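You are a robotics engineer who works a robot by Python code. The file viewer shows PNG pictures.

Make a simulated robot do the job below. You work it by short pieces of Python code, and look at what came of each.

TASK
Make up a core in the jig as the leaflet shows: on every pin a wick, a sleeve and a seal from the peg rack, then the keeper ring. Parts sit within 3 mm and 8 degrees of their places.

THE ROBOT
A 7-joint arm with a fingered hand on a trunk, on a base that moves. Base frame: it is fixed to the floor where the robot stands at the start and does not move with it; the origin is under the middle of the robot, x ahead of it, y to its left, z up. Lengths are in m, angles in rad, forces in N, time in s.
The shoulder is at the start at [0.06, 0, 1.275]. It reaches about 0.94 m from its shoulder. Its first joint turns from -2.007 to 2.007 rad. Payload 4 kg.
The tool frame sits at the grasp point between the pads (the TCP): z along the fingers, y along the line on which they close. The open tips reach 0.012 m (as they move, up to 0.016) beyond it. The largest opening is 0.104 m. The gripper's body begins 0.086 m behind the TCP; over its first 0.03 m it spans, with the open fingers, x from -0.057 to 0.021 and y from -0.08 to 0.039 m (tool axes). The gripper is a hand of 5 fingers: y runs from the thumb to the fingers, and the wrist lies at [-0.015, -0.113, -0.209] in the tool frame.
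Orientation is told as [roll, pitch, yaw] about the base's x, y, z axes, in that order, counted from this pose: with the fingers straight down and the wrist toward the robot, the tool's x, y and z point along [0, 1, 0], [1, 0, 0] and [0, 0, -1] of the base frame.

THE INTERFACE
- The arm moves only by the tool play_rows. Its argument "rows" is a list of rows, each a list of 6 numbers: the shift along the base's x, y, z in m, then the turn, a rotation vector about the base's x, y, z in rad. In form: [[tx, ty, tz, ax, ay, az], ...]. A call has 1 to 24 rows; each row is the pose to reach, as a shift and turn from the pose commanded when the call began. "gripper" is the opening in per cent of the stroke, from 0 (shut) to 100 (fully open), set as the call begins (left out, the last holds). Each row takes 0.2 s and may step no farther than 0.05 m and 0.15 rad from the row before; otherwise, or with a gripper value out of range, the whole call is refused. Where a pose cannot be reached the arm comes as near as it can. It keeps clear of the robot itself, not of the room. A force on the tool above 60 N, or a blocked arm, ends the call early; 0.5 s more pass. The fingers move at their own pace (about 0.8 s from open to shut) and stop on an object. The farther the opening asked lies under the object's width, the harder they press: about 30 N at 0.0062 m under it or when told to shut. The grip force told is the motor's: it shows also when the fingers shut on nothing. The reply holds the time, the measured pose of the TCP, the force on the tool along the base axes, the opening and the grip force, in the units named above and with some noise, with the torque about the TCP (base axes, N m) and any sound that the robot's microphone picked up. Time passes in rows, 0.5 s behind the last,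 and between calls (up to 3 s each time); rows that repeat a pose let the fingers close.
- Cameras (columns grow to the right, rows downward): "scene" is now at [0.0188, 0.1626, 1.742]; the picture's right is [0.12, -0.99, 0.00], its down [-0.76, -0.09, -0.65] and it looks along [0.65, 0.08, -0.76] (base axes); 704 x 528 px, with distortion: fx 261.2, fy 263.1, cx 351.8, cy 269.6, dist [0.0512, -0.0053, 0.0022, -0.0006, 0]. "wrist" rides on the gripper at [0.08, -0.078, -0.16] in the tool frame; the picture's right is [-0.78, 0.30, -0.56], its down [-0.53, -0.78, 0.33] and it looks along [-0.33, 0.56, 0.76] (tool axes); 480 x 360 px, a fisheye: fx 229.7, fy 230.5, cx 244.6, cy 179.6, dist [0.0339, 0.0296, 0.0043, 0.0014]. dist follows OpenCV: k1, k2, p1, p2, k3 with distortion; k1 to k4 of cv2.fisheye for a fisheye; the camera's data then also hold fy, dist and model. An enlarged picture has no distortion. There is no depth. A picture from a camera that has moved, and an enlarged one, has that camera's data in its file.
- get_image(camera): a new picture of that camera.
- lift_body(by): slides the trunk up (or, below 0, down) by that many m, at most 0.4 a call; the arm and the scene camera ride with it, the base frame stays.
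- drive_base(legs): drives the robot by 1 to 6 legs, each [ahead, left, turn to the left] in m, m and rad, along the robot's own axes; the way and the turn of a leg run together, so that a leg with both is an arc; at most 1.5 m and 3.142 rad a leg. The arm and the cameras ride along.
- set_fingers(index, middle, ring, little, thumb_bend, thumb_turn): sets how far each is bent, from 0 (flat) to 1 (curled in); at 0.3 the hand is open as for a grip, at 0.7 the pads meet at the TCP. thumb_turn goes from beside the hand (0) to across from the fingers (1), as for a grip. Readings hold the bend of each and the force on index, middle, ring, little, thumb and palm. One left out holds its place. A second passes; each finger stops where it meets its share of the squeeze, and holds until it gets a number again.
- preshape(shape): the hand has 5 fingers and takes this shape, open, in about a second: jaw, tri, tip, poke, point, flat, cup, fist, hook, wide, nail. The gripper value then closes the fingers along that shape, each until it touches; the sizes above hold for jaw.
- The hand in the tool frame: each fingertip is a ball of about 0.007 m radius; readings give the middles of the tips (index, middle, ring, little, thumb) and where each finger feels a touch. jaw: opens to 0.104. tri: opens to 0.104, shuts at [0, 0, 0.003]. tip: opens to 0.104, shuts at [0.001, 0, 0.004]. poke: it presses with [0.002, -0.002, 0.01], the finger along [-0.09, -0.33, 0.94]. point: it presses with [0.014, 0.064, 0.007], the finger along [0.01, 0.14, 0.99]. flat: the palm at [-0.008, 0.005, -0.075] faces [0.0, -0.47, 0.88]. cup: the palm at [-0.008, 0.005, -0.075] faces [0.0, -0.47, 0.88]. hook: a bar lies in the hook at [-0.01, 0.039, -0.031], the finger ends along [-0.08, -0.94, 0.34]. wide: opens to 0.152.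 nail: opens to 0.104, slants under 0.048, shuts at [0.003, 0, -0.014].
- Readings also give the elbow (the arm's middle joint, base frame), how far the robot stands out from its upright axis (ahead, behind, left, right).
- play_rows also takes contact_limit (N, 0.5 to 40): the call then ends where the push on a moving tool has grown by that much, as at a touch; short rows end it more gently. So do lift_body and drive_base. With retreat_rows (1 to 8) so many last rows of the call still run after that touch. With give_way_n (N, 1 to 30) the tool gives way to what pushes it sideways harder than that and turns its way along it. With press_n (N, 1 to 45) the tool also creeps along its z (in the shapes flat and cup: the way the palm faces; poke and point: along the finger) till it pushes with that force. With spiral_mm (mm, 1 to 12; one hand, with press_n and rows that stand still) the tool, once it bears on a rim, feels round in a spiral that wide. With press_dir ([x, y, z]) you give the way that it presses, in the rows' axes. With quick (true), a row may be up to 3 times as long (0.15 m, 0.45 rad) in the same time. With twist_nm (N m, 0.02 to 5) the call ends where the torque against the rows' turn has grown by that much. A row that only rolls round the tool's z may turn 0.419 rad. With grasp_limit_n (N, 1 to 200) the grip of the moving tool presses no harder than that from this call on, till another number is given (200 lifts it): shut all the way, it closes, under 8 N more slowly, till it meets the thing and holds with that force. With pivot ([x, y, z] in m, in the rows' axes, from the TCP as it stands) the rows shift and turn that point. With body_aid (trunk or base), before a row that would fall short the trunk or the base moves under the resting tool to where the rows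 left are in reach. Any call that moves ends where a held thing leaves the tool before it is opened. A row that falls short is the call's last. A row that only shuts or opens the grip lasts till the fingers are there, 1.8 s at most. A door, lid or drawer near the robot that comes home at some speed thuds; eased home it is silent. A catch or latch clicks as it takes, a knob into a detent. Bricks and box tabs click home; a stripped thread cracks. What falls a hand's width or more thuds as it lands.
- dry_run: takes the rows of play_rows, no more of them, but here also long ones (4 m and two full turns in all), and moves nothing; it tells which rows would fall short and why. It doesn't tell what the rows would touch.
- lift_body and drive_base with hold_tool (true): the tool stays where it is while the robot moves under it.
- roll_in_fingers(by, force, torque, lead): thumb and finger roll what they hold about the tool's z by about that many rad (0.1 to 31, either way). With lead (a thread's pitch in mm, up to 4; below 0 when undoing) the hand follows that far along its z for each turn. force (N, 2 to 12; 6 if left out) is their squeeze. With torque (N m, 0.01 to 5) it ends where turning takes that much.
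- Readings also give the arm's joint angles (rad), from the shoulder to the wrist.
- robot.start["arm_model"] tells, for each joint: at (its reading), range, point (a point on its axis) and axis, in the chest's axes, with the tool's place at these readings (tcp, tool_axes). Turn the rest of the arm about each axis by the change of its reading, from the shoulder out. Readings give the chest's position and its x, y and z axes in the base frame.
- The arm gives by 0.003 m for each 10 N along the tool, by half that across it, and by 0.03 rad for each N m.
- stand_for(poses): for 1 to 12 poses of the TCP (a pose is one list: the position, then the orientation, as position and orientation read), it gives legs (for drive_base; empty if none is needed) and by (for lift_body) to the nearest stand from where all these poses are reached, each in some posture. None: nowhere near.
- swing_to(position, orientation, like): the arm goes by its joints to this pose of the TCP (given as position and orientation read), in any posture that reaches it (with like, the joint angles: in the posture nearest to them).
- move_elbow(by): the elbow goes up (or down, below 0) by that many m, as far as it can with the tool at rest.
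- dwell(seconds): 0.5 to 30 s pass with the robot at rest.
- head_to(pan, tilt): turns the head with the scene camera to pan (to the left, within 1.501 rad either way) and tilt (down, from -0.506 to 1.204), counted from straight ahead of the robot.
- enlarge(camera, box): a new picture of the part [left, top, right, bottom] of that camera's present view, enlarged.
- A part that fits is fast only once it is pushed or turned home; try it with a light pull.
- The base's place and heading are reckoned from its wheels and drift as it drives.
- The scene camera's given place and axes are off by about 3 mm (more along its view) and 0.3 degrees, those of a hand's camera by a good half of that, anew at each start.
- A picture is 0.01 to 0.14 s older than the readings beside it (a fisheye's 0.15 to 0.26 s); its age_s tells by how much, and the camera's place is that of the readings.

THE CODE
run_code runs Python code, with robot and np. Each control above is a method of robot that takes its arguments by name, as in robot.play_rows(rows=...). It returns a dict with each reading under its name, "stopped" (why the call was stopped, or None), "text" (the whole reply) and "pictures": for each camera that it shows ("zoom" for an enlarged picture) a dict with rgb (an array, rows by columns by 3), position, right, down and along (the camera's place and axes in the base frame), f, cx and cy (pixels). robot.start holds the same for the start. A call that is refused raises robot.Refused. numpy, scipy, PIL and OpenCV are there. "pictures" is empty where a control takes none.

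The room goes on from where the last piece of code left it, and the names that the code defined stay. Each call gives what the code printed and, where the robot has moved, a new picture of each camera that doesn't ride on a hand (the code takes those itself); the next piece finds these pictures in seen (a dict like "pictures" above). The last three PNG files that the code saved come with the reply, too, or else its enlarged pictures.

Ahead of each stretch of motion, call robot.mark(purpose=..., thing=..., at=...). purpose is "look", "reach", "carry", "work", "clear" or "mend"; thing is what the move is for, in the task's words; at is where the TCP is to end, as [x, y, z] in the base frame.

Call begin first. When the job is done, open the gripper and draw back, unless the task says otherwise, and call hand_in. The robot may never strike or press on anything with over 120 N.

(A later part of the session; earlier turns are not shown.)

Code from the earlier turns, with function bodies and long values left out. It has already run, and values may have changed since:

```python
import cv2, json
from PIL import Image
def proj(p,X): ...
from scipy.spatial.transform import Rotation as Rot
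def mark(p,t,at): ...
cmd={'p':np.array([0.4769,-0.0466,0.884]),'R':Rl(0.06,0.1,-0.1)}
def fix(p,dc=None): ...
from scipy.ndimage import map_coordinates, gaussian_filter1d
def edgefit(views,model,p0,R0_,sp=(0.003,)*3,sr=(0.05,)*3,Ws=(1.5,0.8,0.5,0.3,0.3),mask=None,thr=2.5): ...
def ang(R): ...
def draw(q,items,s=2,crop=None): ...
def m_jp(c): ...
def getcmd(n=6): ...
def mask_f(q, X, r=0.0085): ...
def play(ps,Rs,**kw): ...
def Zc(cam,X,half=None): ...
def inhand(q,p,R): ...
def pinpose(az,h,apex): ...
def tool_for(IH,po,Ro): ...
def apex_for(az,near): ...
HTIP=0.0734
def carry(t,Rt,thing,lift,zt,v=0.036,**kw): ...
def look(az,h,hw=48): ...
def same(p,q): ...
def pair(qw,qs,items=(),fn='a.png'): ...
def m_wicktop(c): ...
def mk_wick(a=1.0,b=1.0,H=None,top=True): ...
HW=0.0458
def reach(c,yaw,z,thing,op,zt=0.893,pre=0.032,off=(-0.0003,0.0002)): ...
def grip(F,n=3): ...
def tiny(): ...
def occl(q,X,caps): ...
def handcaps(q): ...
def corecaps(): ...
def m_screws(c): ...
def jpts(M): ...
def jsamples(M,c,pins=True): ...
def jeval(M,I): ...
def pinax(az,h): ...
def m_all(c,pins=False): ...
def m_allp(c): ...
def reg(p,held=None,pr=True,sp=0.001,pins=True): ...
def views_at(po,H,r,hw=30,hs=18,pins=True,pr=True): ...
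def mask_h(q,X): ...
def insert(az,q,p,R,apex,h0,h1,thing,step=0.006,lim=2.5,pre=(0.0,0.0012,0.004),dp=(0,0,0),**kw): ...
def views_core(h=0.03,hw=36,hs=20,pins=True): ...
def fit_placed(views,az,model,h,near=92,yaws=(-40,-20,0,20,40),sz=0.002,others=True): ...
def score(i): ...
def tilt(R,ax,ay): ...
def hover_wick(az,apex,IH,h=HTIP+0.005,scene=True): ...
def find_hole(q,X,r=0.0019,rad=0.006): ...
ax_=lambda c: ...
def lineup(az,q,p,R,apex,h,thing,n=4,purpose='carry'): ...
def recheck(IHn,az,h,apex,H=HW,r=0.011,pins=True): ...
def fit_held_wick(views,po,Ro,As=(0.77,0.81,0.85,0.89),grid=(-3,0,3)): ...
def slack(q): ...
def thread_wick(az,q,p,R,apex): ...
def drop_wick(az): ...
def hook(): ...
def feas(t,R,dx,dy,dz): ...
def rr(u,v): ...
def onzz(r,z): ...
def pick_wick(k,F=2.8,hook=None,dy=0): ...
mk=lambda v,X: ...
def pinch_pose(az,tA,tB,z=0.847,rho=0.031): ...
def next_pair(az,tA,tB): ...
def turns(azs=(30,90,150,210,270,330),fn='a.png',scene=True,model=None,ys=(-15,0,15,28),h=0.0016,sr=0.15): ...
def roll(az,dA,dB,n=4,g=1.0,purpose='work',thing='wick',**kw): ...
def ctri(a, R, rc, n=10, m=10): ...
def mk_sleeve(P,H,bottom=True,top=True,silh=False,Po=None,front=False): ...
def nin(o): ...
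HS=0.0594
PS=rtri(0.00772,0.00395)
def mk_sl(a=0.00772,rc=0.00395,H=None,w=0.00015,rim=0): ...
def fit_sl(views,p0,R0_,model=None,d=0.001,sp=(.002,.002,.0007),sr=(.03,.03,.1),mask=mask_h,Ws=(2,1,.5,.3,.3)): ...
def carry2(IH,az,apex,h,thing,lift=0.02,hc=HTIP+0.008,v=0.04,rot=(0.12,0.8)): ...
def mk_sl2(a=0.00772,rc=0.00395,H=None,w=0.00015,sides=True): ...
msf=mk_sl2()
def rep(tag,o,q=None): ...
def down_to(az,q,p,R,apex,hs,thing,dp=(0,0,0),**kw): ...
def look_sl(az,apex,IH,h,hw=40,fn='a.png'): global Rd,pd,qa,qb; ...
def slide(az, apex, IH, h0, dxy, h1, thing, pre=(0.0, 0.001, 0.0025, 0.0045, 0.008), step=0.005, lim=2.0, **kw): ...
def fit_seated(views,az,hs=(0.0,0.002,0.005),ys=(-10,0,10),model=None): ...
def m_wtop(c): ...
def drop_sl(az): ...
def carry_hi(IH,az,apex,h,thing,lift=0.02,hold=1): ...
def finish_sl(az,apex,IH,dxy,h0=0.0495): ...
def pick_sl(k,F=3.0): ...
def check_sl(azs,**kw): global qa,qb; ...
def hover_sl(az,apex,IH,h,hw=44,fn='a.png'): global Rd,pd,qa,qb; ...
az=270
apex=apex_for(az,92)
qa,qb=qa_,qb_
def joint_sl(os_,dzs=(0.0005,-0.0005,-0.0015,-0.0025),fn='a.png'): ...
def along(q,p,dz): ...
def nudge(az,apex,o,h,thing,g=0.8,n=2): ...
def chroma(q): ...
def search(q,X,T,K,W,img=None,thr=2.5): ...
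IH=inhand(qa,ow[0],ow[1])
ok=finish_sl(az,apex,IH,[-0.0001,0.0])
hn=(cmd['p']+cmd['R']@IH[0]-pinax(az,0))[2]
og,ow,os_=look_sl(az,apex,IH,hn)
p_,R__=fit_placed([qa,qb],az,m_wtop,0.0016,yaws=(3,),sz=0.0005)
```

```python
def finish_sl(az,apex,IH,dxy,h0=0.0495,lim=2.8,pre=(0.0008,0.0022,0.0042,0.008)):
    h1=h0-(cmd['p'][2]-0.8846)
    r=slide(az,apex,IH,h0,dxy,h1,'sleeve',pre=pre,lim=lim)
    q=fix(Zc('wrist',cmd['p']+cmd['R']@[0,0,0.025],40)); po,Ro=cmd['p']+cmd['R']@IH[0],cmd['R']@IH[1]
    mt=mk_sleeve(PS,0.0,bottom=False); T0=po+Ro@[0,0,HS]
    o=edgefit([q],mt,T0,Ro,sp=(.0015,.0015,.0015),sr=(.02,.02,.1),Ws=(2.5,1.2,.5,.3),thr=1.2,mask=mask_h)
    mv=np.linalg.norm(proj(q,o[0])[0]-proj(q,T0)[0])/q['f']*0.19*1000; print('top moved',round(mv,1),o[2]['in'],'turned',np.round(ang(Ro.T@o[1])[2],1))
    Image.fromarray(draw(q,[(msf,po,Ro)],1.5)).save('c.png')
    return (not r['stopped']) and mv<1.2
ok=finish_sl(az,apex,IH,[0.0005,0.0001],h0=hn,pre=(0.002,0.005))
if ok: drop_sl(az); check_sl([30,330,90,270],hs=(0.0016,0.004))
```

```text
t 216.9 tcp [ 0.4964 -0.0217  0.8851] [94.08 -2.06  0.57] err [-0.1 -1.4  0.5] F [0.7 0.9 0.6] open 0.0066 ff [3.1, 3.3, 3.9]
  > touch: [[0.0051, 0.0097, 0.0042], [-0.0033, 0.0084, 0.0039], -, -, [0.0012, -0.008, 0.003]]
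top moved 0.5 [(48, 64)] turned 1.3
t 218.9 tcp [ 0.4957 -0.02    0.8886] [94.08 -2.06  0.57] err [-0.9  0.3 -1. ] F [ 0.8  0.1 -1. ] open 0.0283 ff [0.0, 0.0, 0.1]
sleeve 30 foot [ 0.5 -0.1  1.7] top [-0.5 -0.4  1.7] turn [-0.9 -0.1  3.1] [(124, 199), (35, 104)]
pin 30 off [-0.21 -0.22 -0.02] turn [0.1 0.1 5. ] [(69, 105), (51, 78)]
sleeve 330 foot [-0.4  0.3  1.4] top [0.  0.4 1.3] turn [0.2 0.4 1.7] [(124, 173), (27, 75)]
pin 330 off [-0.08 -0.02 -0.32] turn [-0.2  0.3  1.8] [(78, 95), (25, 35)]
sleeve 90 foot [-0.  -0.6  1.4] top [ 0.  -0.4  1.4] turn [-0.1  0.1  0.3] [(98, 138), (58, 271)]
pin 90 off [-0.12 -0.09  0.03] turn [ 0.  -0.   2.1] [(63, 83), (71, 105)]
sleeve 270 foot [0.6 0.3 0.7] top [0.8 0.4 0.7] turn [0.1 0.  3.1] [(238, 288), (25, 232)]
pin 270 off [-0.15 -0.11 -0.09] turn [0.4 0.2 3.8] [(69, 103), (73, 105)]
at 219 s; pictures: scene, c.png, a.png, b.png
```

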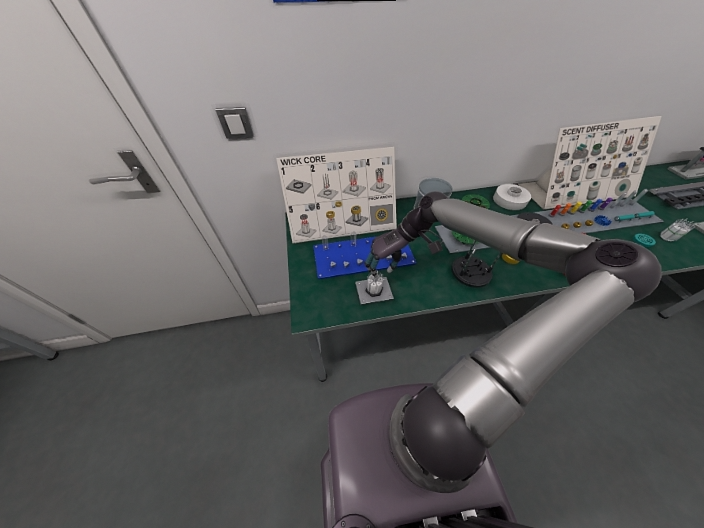

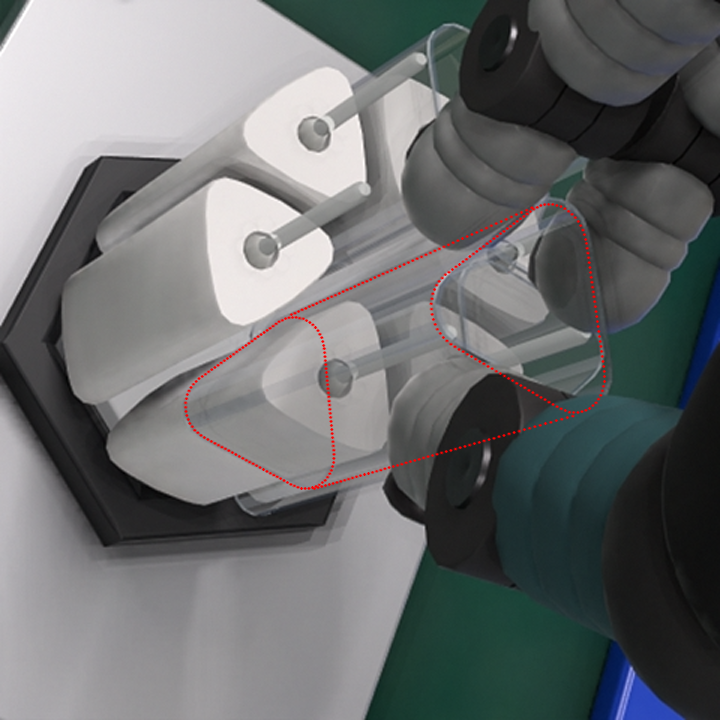

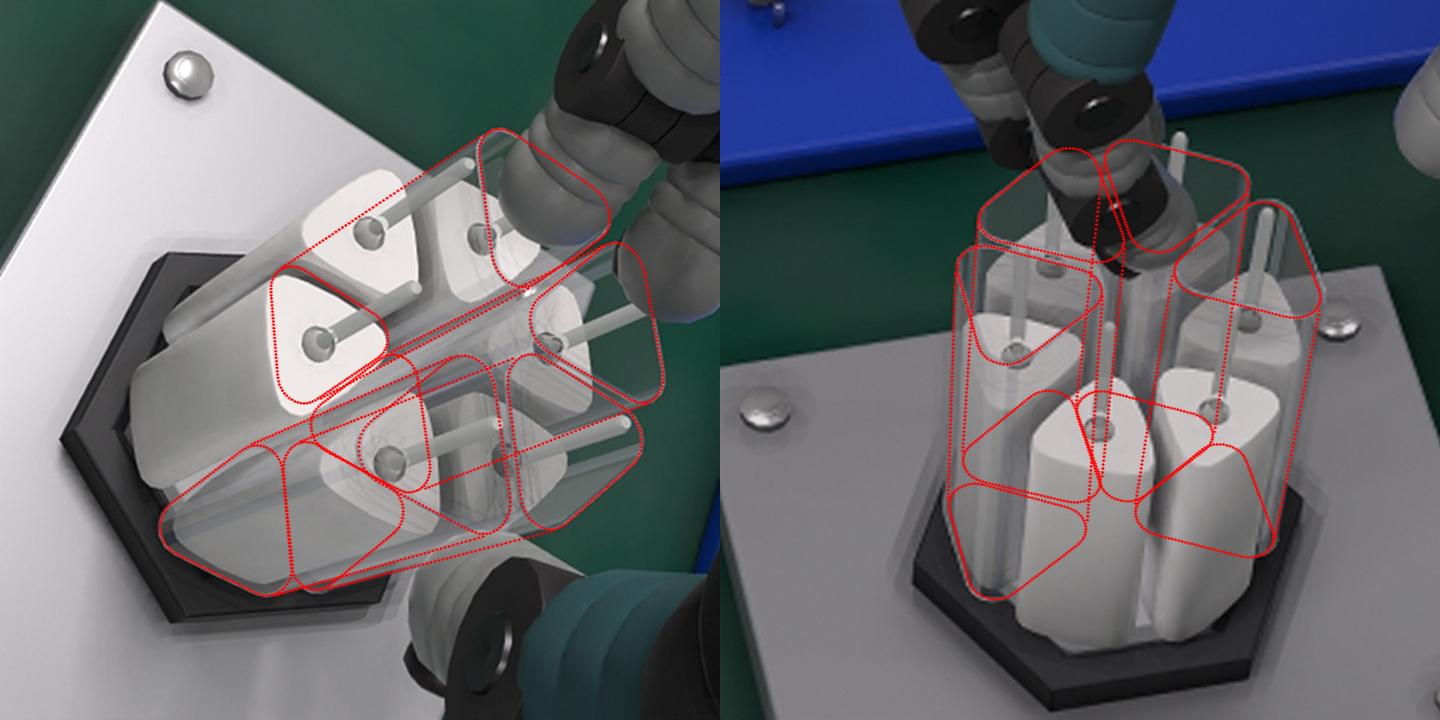

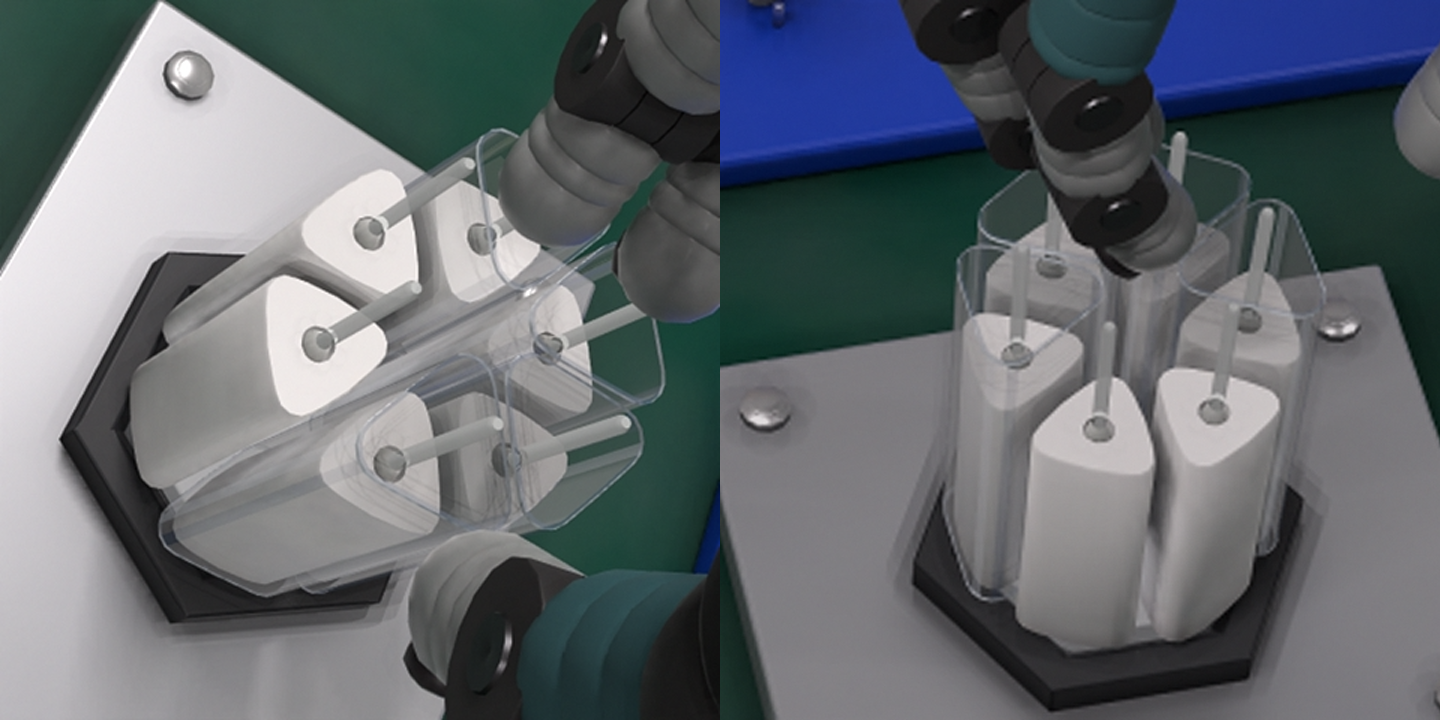

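```python
def search(q,X,T,K,W,img=None,thr=2.5):
    uv=proj(q,X); t=proj(q,X+T*1e-4)-uv; t/=np.linalg.norm(t,axis=1)[:,None]+1e-12; n=np.c_[-t[:,1],t[:,0]]
    mm=q['f']/np.linalg.norm(X.mean(0)-q['position'])/1000; Wp=max(W*mm,1.5); pad=12 if K.any() else 4
    s=np.arange(-Wp-pad,Wp+pad+.01,0.25); I=0
    im=q['rgb'].astype(float)
    for o in (-1.5,0,1.5):
        g=uv[:,None]+n[:,None]*s[None,:,None]+t[:,None]*o
        I=I+np.stack([map_coordinates(im[...,c],[g[...,1],g[...,0]],order=1,mode='nearest') for c in range(3)],-1)/3
    sg=4*max(0.8,q['f']/(1700 if q['cam']=='wrist' else 1900))
    e=np.linalg.norm(gaussian_filter1d(I,sg,axis=1,order=1),axis=2)*4/1.7
    if K.any():
        sr=min(sg,4.5); L=gaussian_filter1d(I.mean(2),sr*0.8,axis=1); w=int(sr*2.6)
        a,b=L-np.roll(L,w,1),L-np.roll(L,-w,1); two=np.maximum(np.minimum(a,b),0)+0.7*np.maximum(np.minimum(-a,-b),0)*(L>140)
        C=gaussian_filter1d(I[...,2]-I[...,0],sr,axis=1); w2=int(sr*3.2); ch=np.maximum(np.minimum(C-np.roll(C,w2,1),C-np.roll(C,-w2,1)),0)
        e=np.where(K[:,None]==1,gaussian_filter1d(two*0.6+ch*1.5*(C<45),sr*0.5,axis=1),e)
    pk=(e>=np.roll(e,1,1))&(e>=np.roll(e,-1,1))&(np.abs(s)<=Wp)[None]
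    sc=np.where(pk,np.minimum(e,25)**0.7*np.exp(-0.5*(s/(0.7*Wp))**2),0); j=sc.argmax(1); st=e[np.arange(len(e)),j]
    H_,W_=im.shape[:2]
    ok=(sc.max(1)>0)&(st>thr)&(uv[:,0]>2)&(uv[:,1]>2)&(uv[:,0]<W_-3)&(uv[:,1]<H_-3)
    return uv+n*s[j][:,None],n,ok,mm,np.minimum(1,st/10)
fit_seated([qa,qb],270,hs=(0.0016,),ys=(3,))
IH=pick_sl(2); az=150; apex=apex_for(az,92)
carry_hi(IH,az,apex+1.5,HTIP+0.005,'sleeve',hold=2); ow,os_=hover_sl(az,apex,IH,HTIP+0.005); oj=joint_sl(os_,dzs=(0.001,0,-0.001),fn='b.png')
```

```text
sleeve 270 foot [0.3 0.1 1.5] top [ 0.4 -0.   1.5] turn [ 0.1 -0.1  2.5] [(208, 286), (122, 235)]
t 224.7 tcp [0.7128 0.0369 0.8465] [-20.     0.34  -0.11] err [-0.4  0.5  0.7] F [-0.4 -0.7 -0.2] open 0.0294 ff [0.1, 0.0, 0.1]
sleeve in tool [-2.5  0.5 56.2] yaw -0.6 [(223, 266)]
t 226.0 tcp [0.7141 0.0356 0.8476] [-20.     0.34  -0.11] err [1.1 0.3 1.8] F [-0.1  0.1  0.2] open 0.0055 ff [2.5, 3.0, 4.4]
  > touch: [[0.0048, 0.0068, 0.0053], [-0.0032, 0.0099, 0.0035], -, -, [-0.0002, -0.0071, 0.0036]]
held [-1.5 -0.1 56.5] [-0.8 -0.9 -2.9] yaw 1.0 [(153, 199)]
t 230.7 tcp [0.4776 0.007  0.9324] [92.7   1.38 -0.29] err [ 0.5 -1.3 -0.8] F [-0.3  0.1  0.4] open 0.0059 ff [3.3, 3.9, 4.7]
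  > touch: [[0.0044, 0.0074, 0.0038], [-0.005, 0.0101, 0.0038], -, -, [-0.0001, -0.0065, 0.004]]
reg wrist [-1.34 -0.81  0.44] [ 0.07  0.1  -0.04] [(264, 322)]
reg scene [ 0.01 -0.17  0.02] [0. 0. 0.] [(267, 351)]
w off [-3.9  -0.47  0.42] [-1.   3.3  2.9] [(158, 247)] in tool [ 1.2  0.4 56.5] [-1.4  0.7 -2.8]
w off [-3.91 -0.47  0.42] [-1.   3.3  2.7] [(156, 247)] in tool [ 1.2  0.4 56.5] [-1.4  0.7 -2.8]
w off [-3.91 -0.48  0.45] [-1.1  3.1  1.9] [(152, 246)] in tool [ 1.2  0.4 56.5] [-1.2  0.8 -2.8]
s off [-3.96 -0.36  0.45] [-1.3  3.4  2.1] [(142, 306)] in tool [ 1.2  0.5 56.5] [-1.5  1.1 -2.8]
s off [-3.97 -0.37  0.47] [-1.3  3.4  2. ] [(137, 305)] in tool [ 1.2  0.5 56.5] [-1.5  1.1 -2.8]
use off [-3.9  -0.47  0.42] [-1.   3.3  2.9] [(158, 247)] in tool [ 1.2  0.4 56.5] [-1.4  0.7 -2.8]
j off [-3.78 -0.4   0.13] [-1.3  3.5  3. ] [(161, 243), (132, 303)] in tool [ 1.1  0.5 56.8] [-1.7  1.1 -2.5]
j off [-3.78 -0.39  0.12] [-1.3  3.5  3. ] [(164, 243), (134, 304)] in tool [ 1.1  0.5 56.8] [-1.7  1.1 -2.5]
j off [-3.77 -0.39  0.1 ] [-1.3  3.5  3. ] [(163, 243), (134, 303)] in tool [ 1.   0.5 56.9] [-1.7  1.1 -2.5]
at 231 s; pictures: scene, a.png, b.png
```

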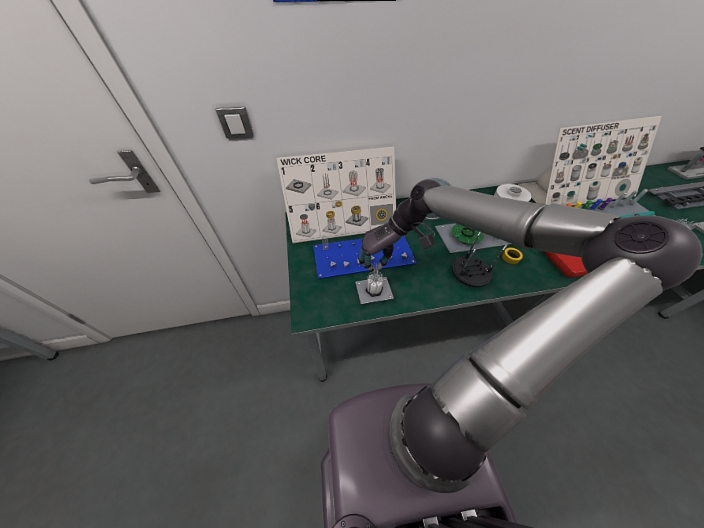

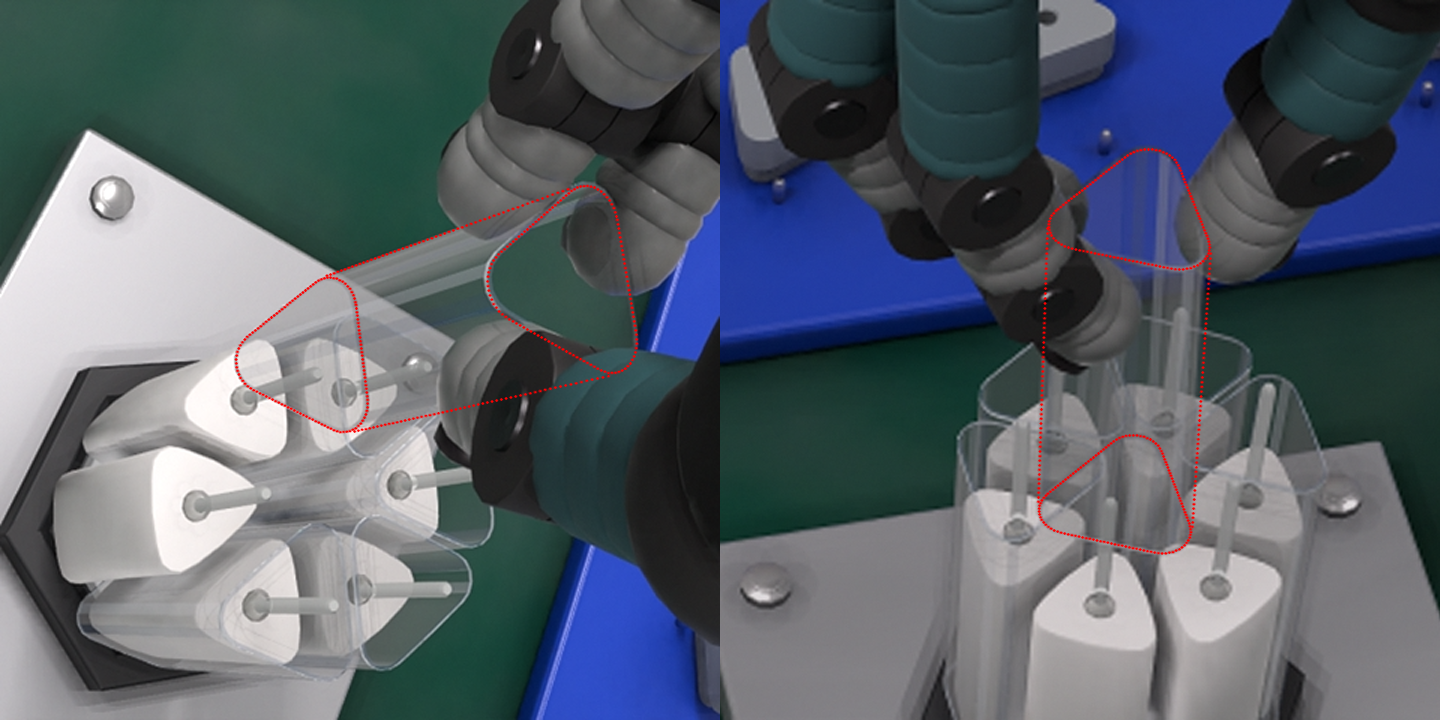

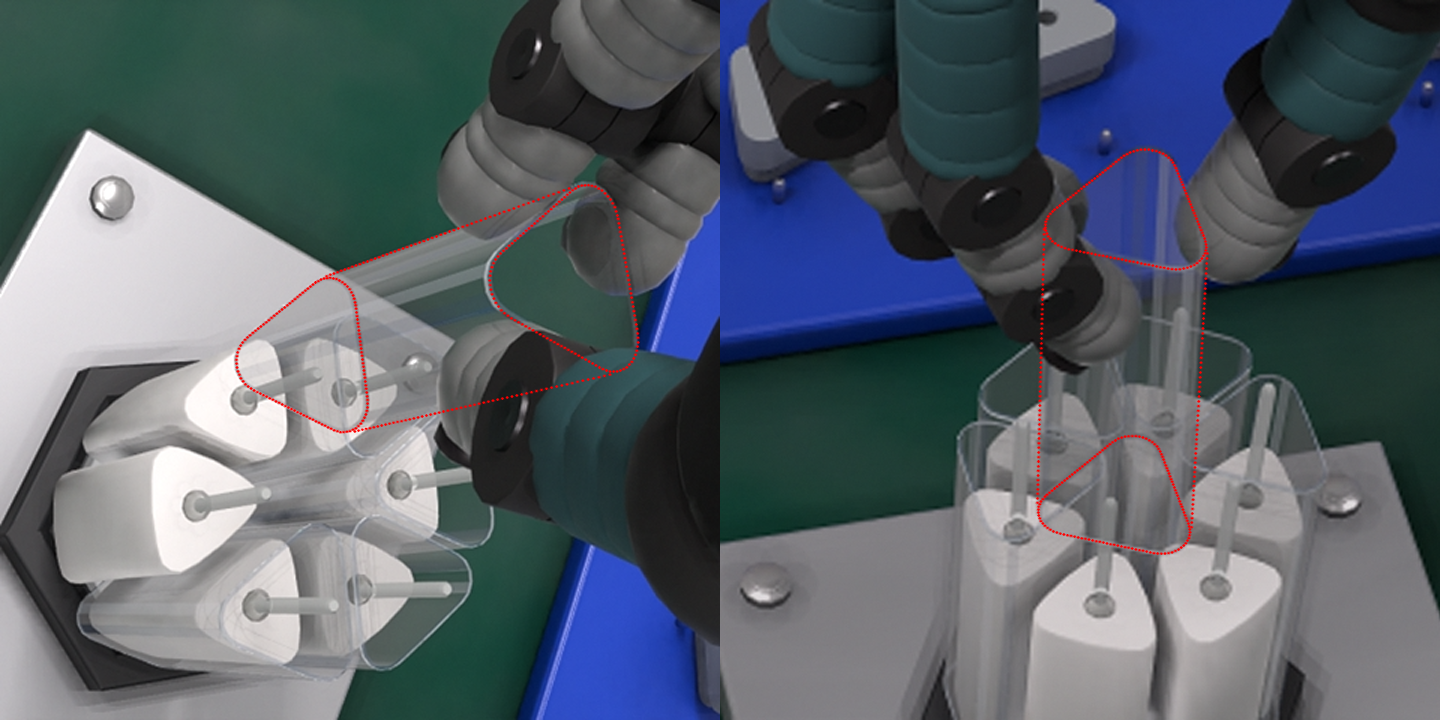

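```python
def down2(az,q,p,R,apex,hs,thing,dp=(0,0,0),al=(0.55,0.9),**kw):
    IHn=inhand(q,p,R); e=cmd['p']-q['tcp']+np.array(dp); D=cmd['R']@q['R'].T
    b0=cmd['p']+cmd['R']@IHn[0]; ps=[]; Rs=[]
    for i,h in enumerate(hs):
        t,R_=tool_for(IHn,*pinpose(az,h,apex)); t=t+e; R_=D@R_; b=t+R_@IHn[0]; a=al[i] if i<len(al) else 1
        R_=Rot.from_rotvec(Rot.from_matrix(R_@cmd['R'].T).as_rotvec()*a).as_matrix()@cmd['R']; b=np.r_[b0[:2]+a*(b-b0)[:2],b[2]]
        ps.append(b-R_@IHn[0]); Rs.append(R_)
    mark('carry',thing,ps[-1]); return play(ps,Rs,**kw),IHn
HSL=[0.0765,0.072,0.066,0.061,0.056,0.0515,0.0497,0.0495,0.0495]
r,IH=down2(az,qa,oj[0],oj[1],apex+1.5,HSL,'sleeve',dp=[-0.0007,-0.0003,0],contact_limit=2.5)
og,ow,os_=look_sl(az,apex,IH,0.0495); Image.fromarray(np.hstack([cv2.resize(chroma(qa),(720,720),interpolation=cv2.INTER_CUBIC),cv2.resize(chroma(qb)[:,88:616],(720,720),interpolation=cv2.INTER_CUBIC)])).save('b.png')
```

```text
t 232.8 tcp [0.4772 0.0075 0.9052] [91.16  0.11 -3.84] err [-0.1  0.9  1.1] F [ 0.1 -0.1  0.5] open 0.0059 ff [3.3, 3.9, 4.7]
  > touch: [[0.0052, 0.0065, 0.0039], [-0.0046, 0.0092, 0.0037], -, -, [0.0007, -0.0071, 0.0038]]
reg wrist [-0.82  0.84  0.98] [ 0.01  0.03 -0.02] [(277, 308)]
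reg scene [ 0.03 -0.13  0.04] [0. 0. 0.] [(240, 314)]
reg off [-0.3   1.44  0.52] [-0.1 -0.   1.5] 0 in tool [ 1.1  0.5 56.8] [-1.7  1.1 -2.5]
w off [-0.2   1.69  0.49] [ 0.4 -0.4  1.7] [(168, 244)] in tool [ 1.   0.7 56.9] [-1.4  0.8 -2.5]
s off [-0.6   1.31  0.51] [-0.2 -0.1  1.4] [(135, 301)] in tool [ 1.4  0.4 56.8] [-1.3  1.  -2.5]
at 233 s; pictures: scene, a.png, b.png
```

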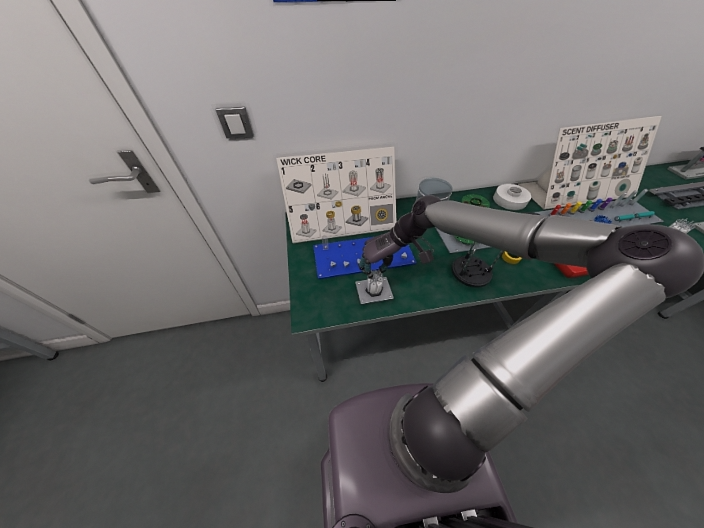

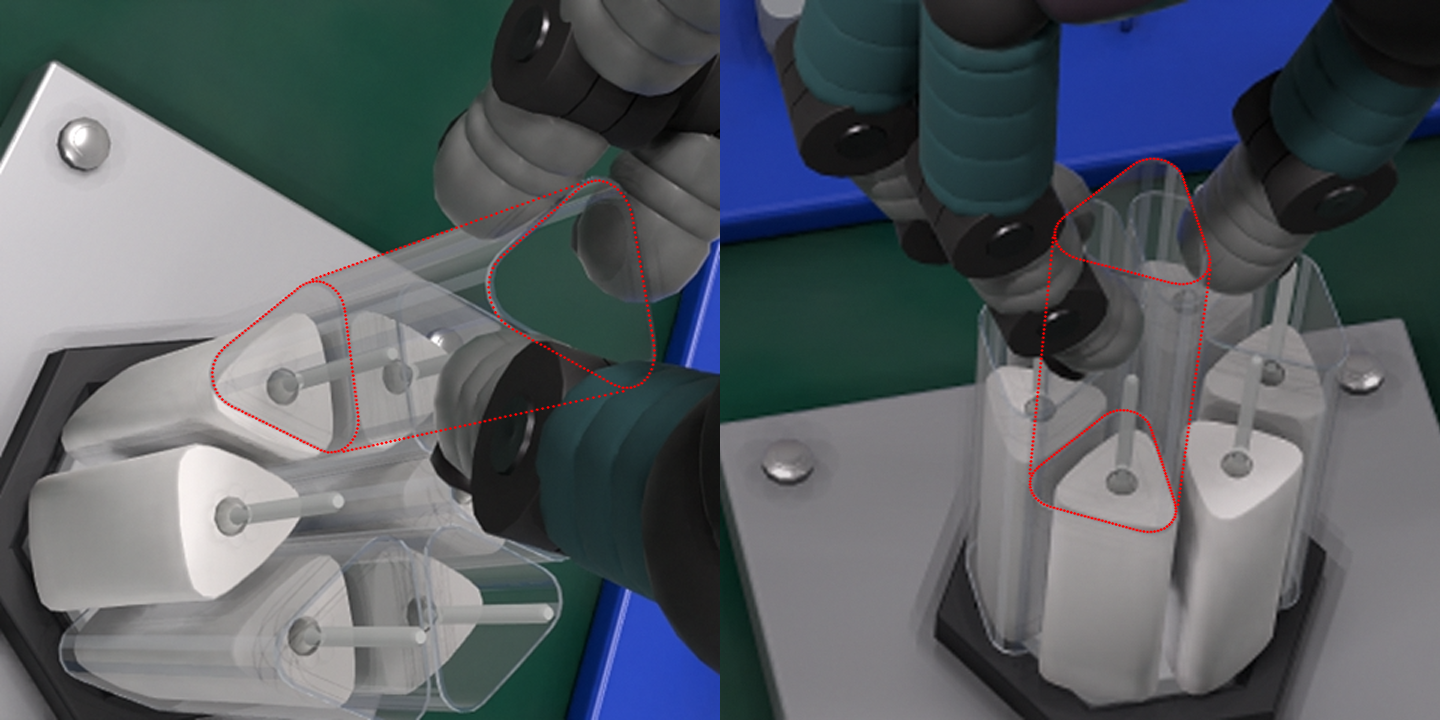

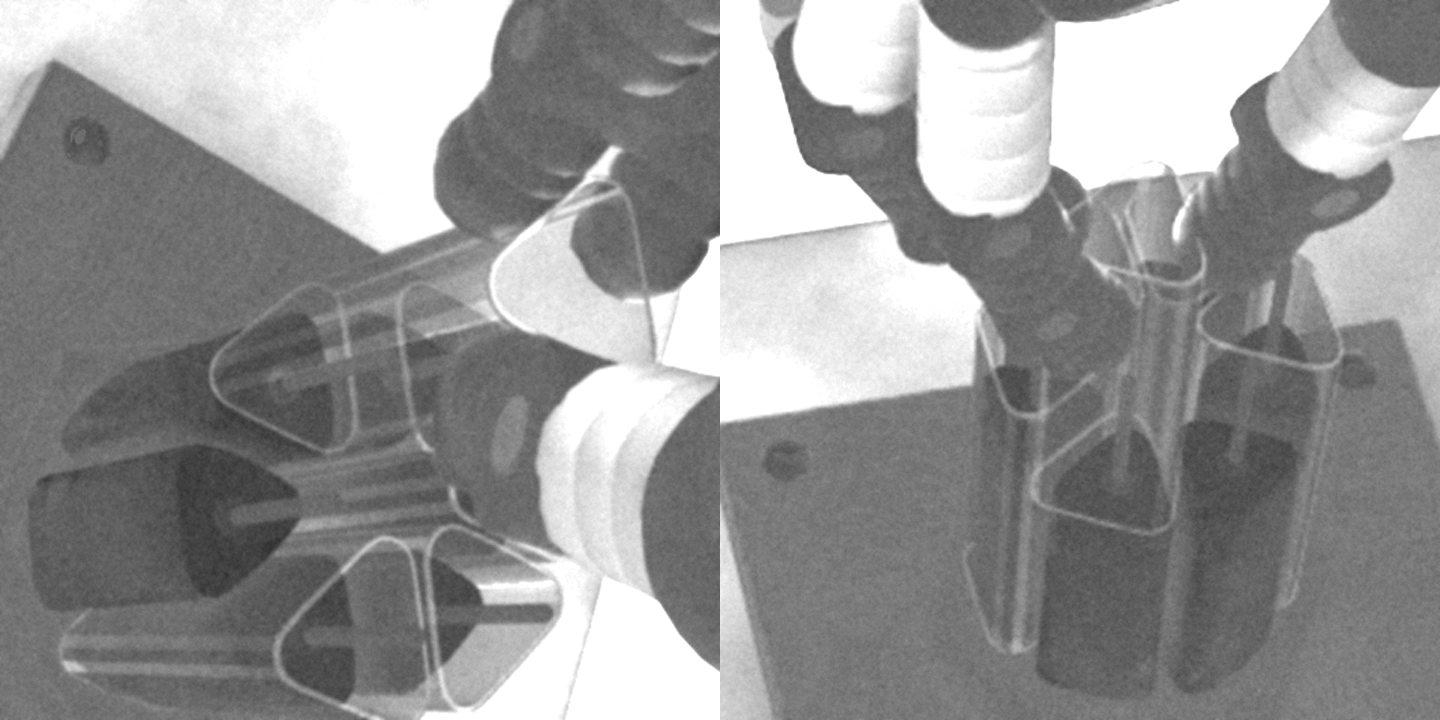

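```python
om=((ow[0]+os_[0])/2,ow[1]); IH0=inhand(qa,ow[0],ow[1])
nudge(az,apex+1.5,om,0.0497,'sleeve',g=0.8); IH=IH0; og,ow,os_=look_sl(az,apex,IH,0.0495)
p_,R__=fit_placed([qa,qb],az,m_wtop,0.0016,yaws=(3,),sz=0.0005); print('wick top',np.round((p_+R__@[0,0,HW]-pinax(az,0.0474))*1000,2))
```

```text
t 233.9 tcp [0.479  0.0051 0.9042] [91.04  0.63 -3.78] err [ 1.  -0.7  0.2] F [-0.   0.2  0.2] open 0.0059 ff [3.4, 3.9, 4.7]
  > touch: [[0.0049, 0.0068, 0.0045], [-0.0046, 0.0103, 0.0038], -, -, [0.0003, -0.0069, 0.003]]
reg wrist [ 0.26 -0.38 -0.7 ] [-0.13 -0.05  0.05] [(271, 309)]
reg scene [ 0.04 -0.13  0.04] [0. 0. 0.] [(238, 313)]
reg off [ 1.12 -0.62 -1.41] [-0.  -0.2  1.6] 0 in tool [ 1.   0.7 56.9] [-1.4  0.8 -2.5]
w off [ 1.2  -0.82 -1.44] [-0.6  0.1  1.9] [(181, 242)] in tool [ 0.9  0.6 56.9] [-1.8  1.2 -2.4]
s off [ 1.25 -0.93 -1.41] [-0.2 -0.1  1.2] [(129, 302)] in tool [ 0.8  0.4 56.9] [-1.6  0.7 -2.5]
pin 150 off [-0.01 -0.18 -0.11] turn [ 0.3 -0.   1.5] [(63, 105), (50, 105)]
wick top [ 0.19 -0.18 -0.12]
at 234 s; pictures: scene, a.png
```

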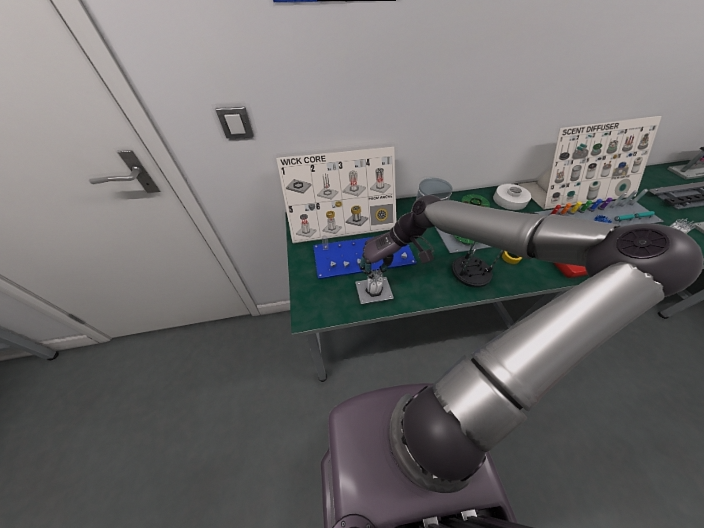

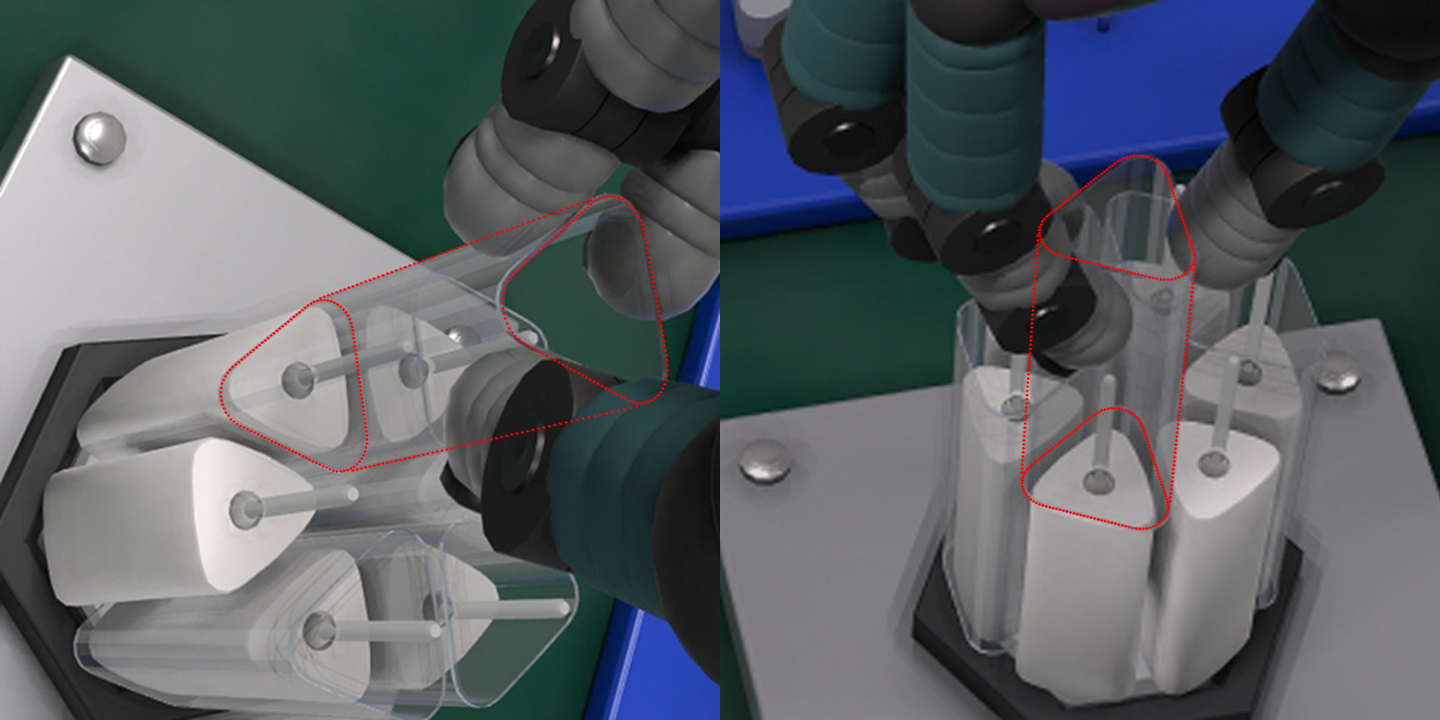

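```python
IH=inhand(qa,ow[0],ow[1])
ok=finish_sl(az,apex,IH,[-0.0003,0.00015],pre=(0.0002,0.0007,0.0015,0.003,0.006),lim=2.5)
if ok: drop_sl(az); check_sl([90,150,270],hs=(0.0016,0.004))
```

```text
t 236.0 tcp [0.4784 0.0055 0.885 ] [91.04  0.63 -3.78] err [ 0.3 -0.2  0.4] F [0.4 0.1 0.1] open 0.0059 ff [3.4, 3.9, 4.8]
  > touch: [[0.0046, 0.0066, 0.0033], [-0.0047, 0.0102, 0.0042], -, -, [-0.0002, -0.0076, 0.003]]
top moved 0.2 [(52, 64)] turned -0.5
t 237.8 tcp [0.4788 0.0057 0.8902] [91.04  0.63 -3.78] err [ 0.7 -0.   0.6] F [ 0.   0.9 -0.4] open 0.0295 ff [0.1, 0.0, 0.0]
sleeve 90 foot [-0.5 -0.1  1.5] top [ 0.1 -0.4  1.5] turn [0.6 0.3 2.6] [(134, 196), (96, 172)]
pin 90 off [-0.08 -0.11 -0.44] turn [0.2 0.3 2. ] [(69, 96), (29, 40)]
sleeve 150 foot [ 0.3 -0.1  1.4] top [ 0.3 -0.1  1.4] turn [-0.1 -0.   1.1] [(203, 247), (162, 314)]
pin 150 off [-0.04 -0.11  0.11] turn [ 0.2 -0.  -1.2] [(61, 105), (62, 105)]
sleeve 270 foot [-0.  -0.   2.5] top [-0.1 -0.   2.5] turn [-0.1 -0.   3.8] [(129, 187), (89, 173)]
pin 270 off [-0.01  0.02  0.16] turn [0.1 0.  3.1] [(44, 84), (51, 76)]
at 238 s; pictures: scene, c.png, a.png, b.png
```

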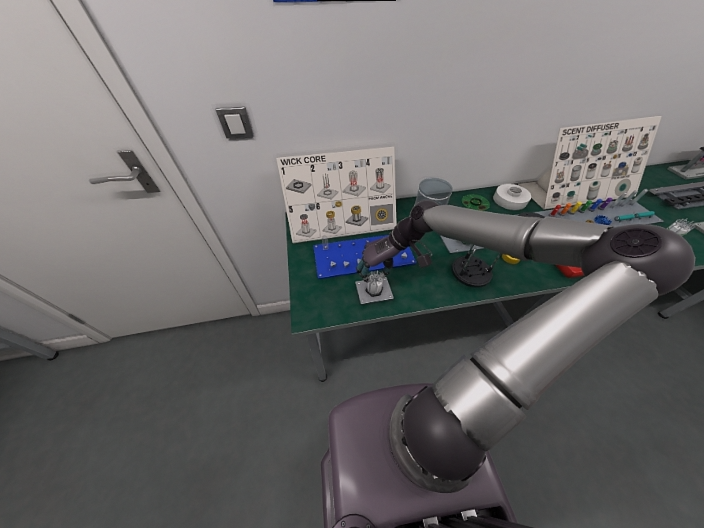

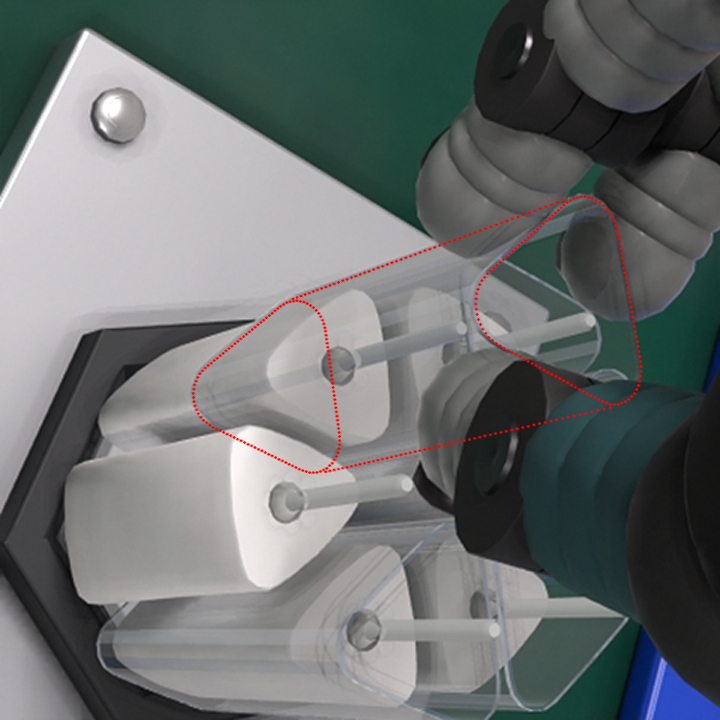

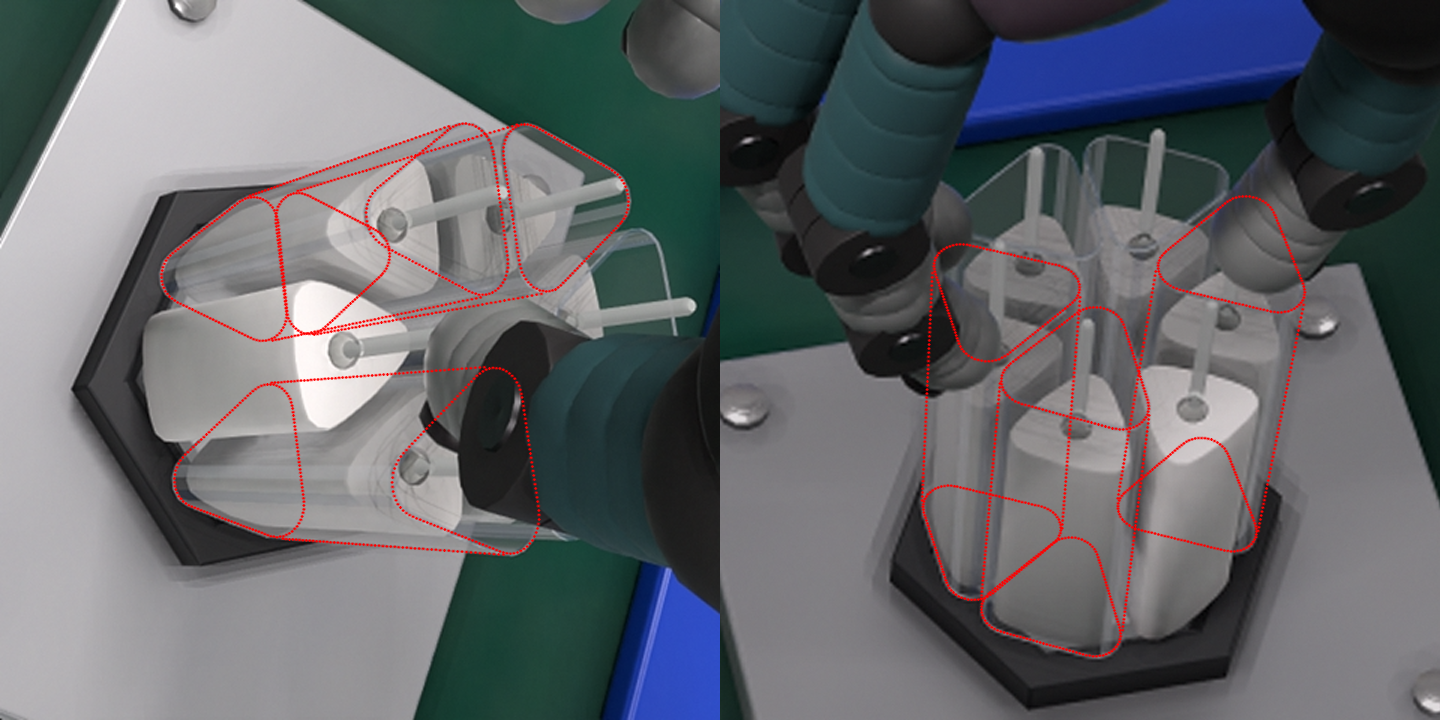

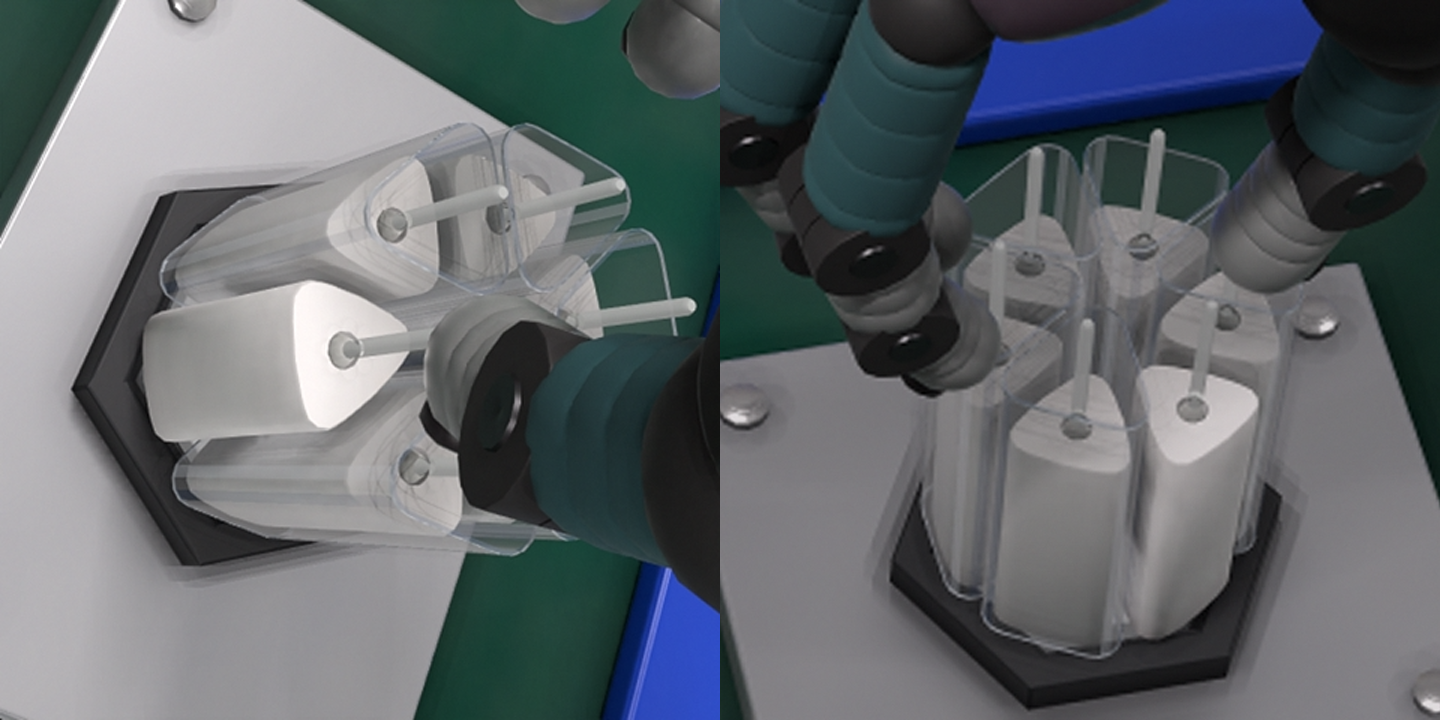

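```python
IH=pick_sl(0); az=210; apex=apex_for(az,32)
carry_hi(IH,az,apex+1.5,HTIP+0.005,'sleeve',hold=2); ow,os_=hover_sl(az,apex,IH,HTIP+0.005)
Image.fromarray(np.hstack([cv2.resize(chroma(qa),(720,720),interpolation=cv2.INTER_CUBIC),cv2.resize(chroma(qb)[:,88:616],(720,720),interpolation=cv2.INTER_CUBIC)])).save('b.png')
```

```text
t 242.8 tcp [0.7071 0.143  0.8462] [-2.23  0.17 -0.  ] err [-0.9 -0.4  0.4] F [-0.1  0.4 -0.9] open 0.031 ff [0.1, 0.0, 0.0]
sleeve in tool [-1.7  1.  56.4] yaw 0.3 [(242, 294)]
t 244.5 tcp [0.7069 0.143  0.8464] [-2.23  0.17 -0.  ] err [-1.1 -0.4  0.6] F [-0.   0.1 -0.1] open 0.0104 ff [1.6, 1.9, 3.0]
  > touch: [[0.0037, 0.0092, 0.0038], [-0.0045, 0.0093, 0.0036], -, -, [0.0001, -0.0062, 0.0035]]
held [ 0.2  0.1 56.4] [-0.5  2.3 -2.9] yaw -0.9 [(211, 224)]
t 248.7 tcp [ 0.4764 -0.0132  0.9323] [34.49 -3.32 -0.74] err [-0.2 -0.7 -0.7] F [-0.   0.1 -0.2] open 0.0104 ff [1.6, 2.1, 2.8]
  > touch: [[0.0034, 0.0106, 0.0043], [-0.004, 0.01, 0.0044], -, -, [0.0009, -0.0062, 0.003]]
reg wrist [-1.85 -1.26 -0.99] [ 0.06  0.06 -0.03] [(330, 379)]
reg scene [ 0.01 -0.09  0.01] [-0.  0.  0.] [(280, 356)]
w off [-1.88 -0.83 -0.95] [0.3 0.1 2.3] [(204, 251)] in tool [ 0.7  0.3 56.4] [-0.4  2.3 -2.9]
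w off [-1.9  -0.82 -0.93] [0.3 0.1 2.3] [(203, 251)] in tool [ 0.7  0.3 56.4] [-0.3  2.3 -3. ]
w off [-1.9  -0.82 -0.94] [0.3 0.1 2.3] [(203, 251)] in tool [ 0.7  0.3 56.4] [-0.4  2.3 -2.9]
s off [-1.53 -0.23 -0.96] [0.5 0.3 2.8] [(187, 269)] in tool [ 1.   0.9 56.5] [-0.3  3.  -2.9]
s off [-1.48 -0.25 -0.99] [0.5 0.2 2.7] [(187, 269)] in tool [ 0.9  0.9 56.5] [-0.4  3.  -2.8]
use off [-1.88 -0.83 -0.95] [0.3 0.1 2.3] [(204, 251)] in tool [ 0.7  0.3 56.4] [-0.4  2.3 -2.9]
at 249 s; pictures: scene, a.png, b.png
```

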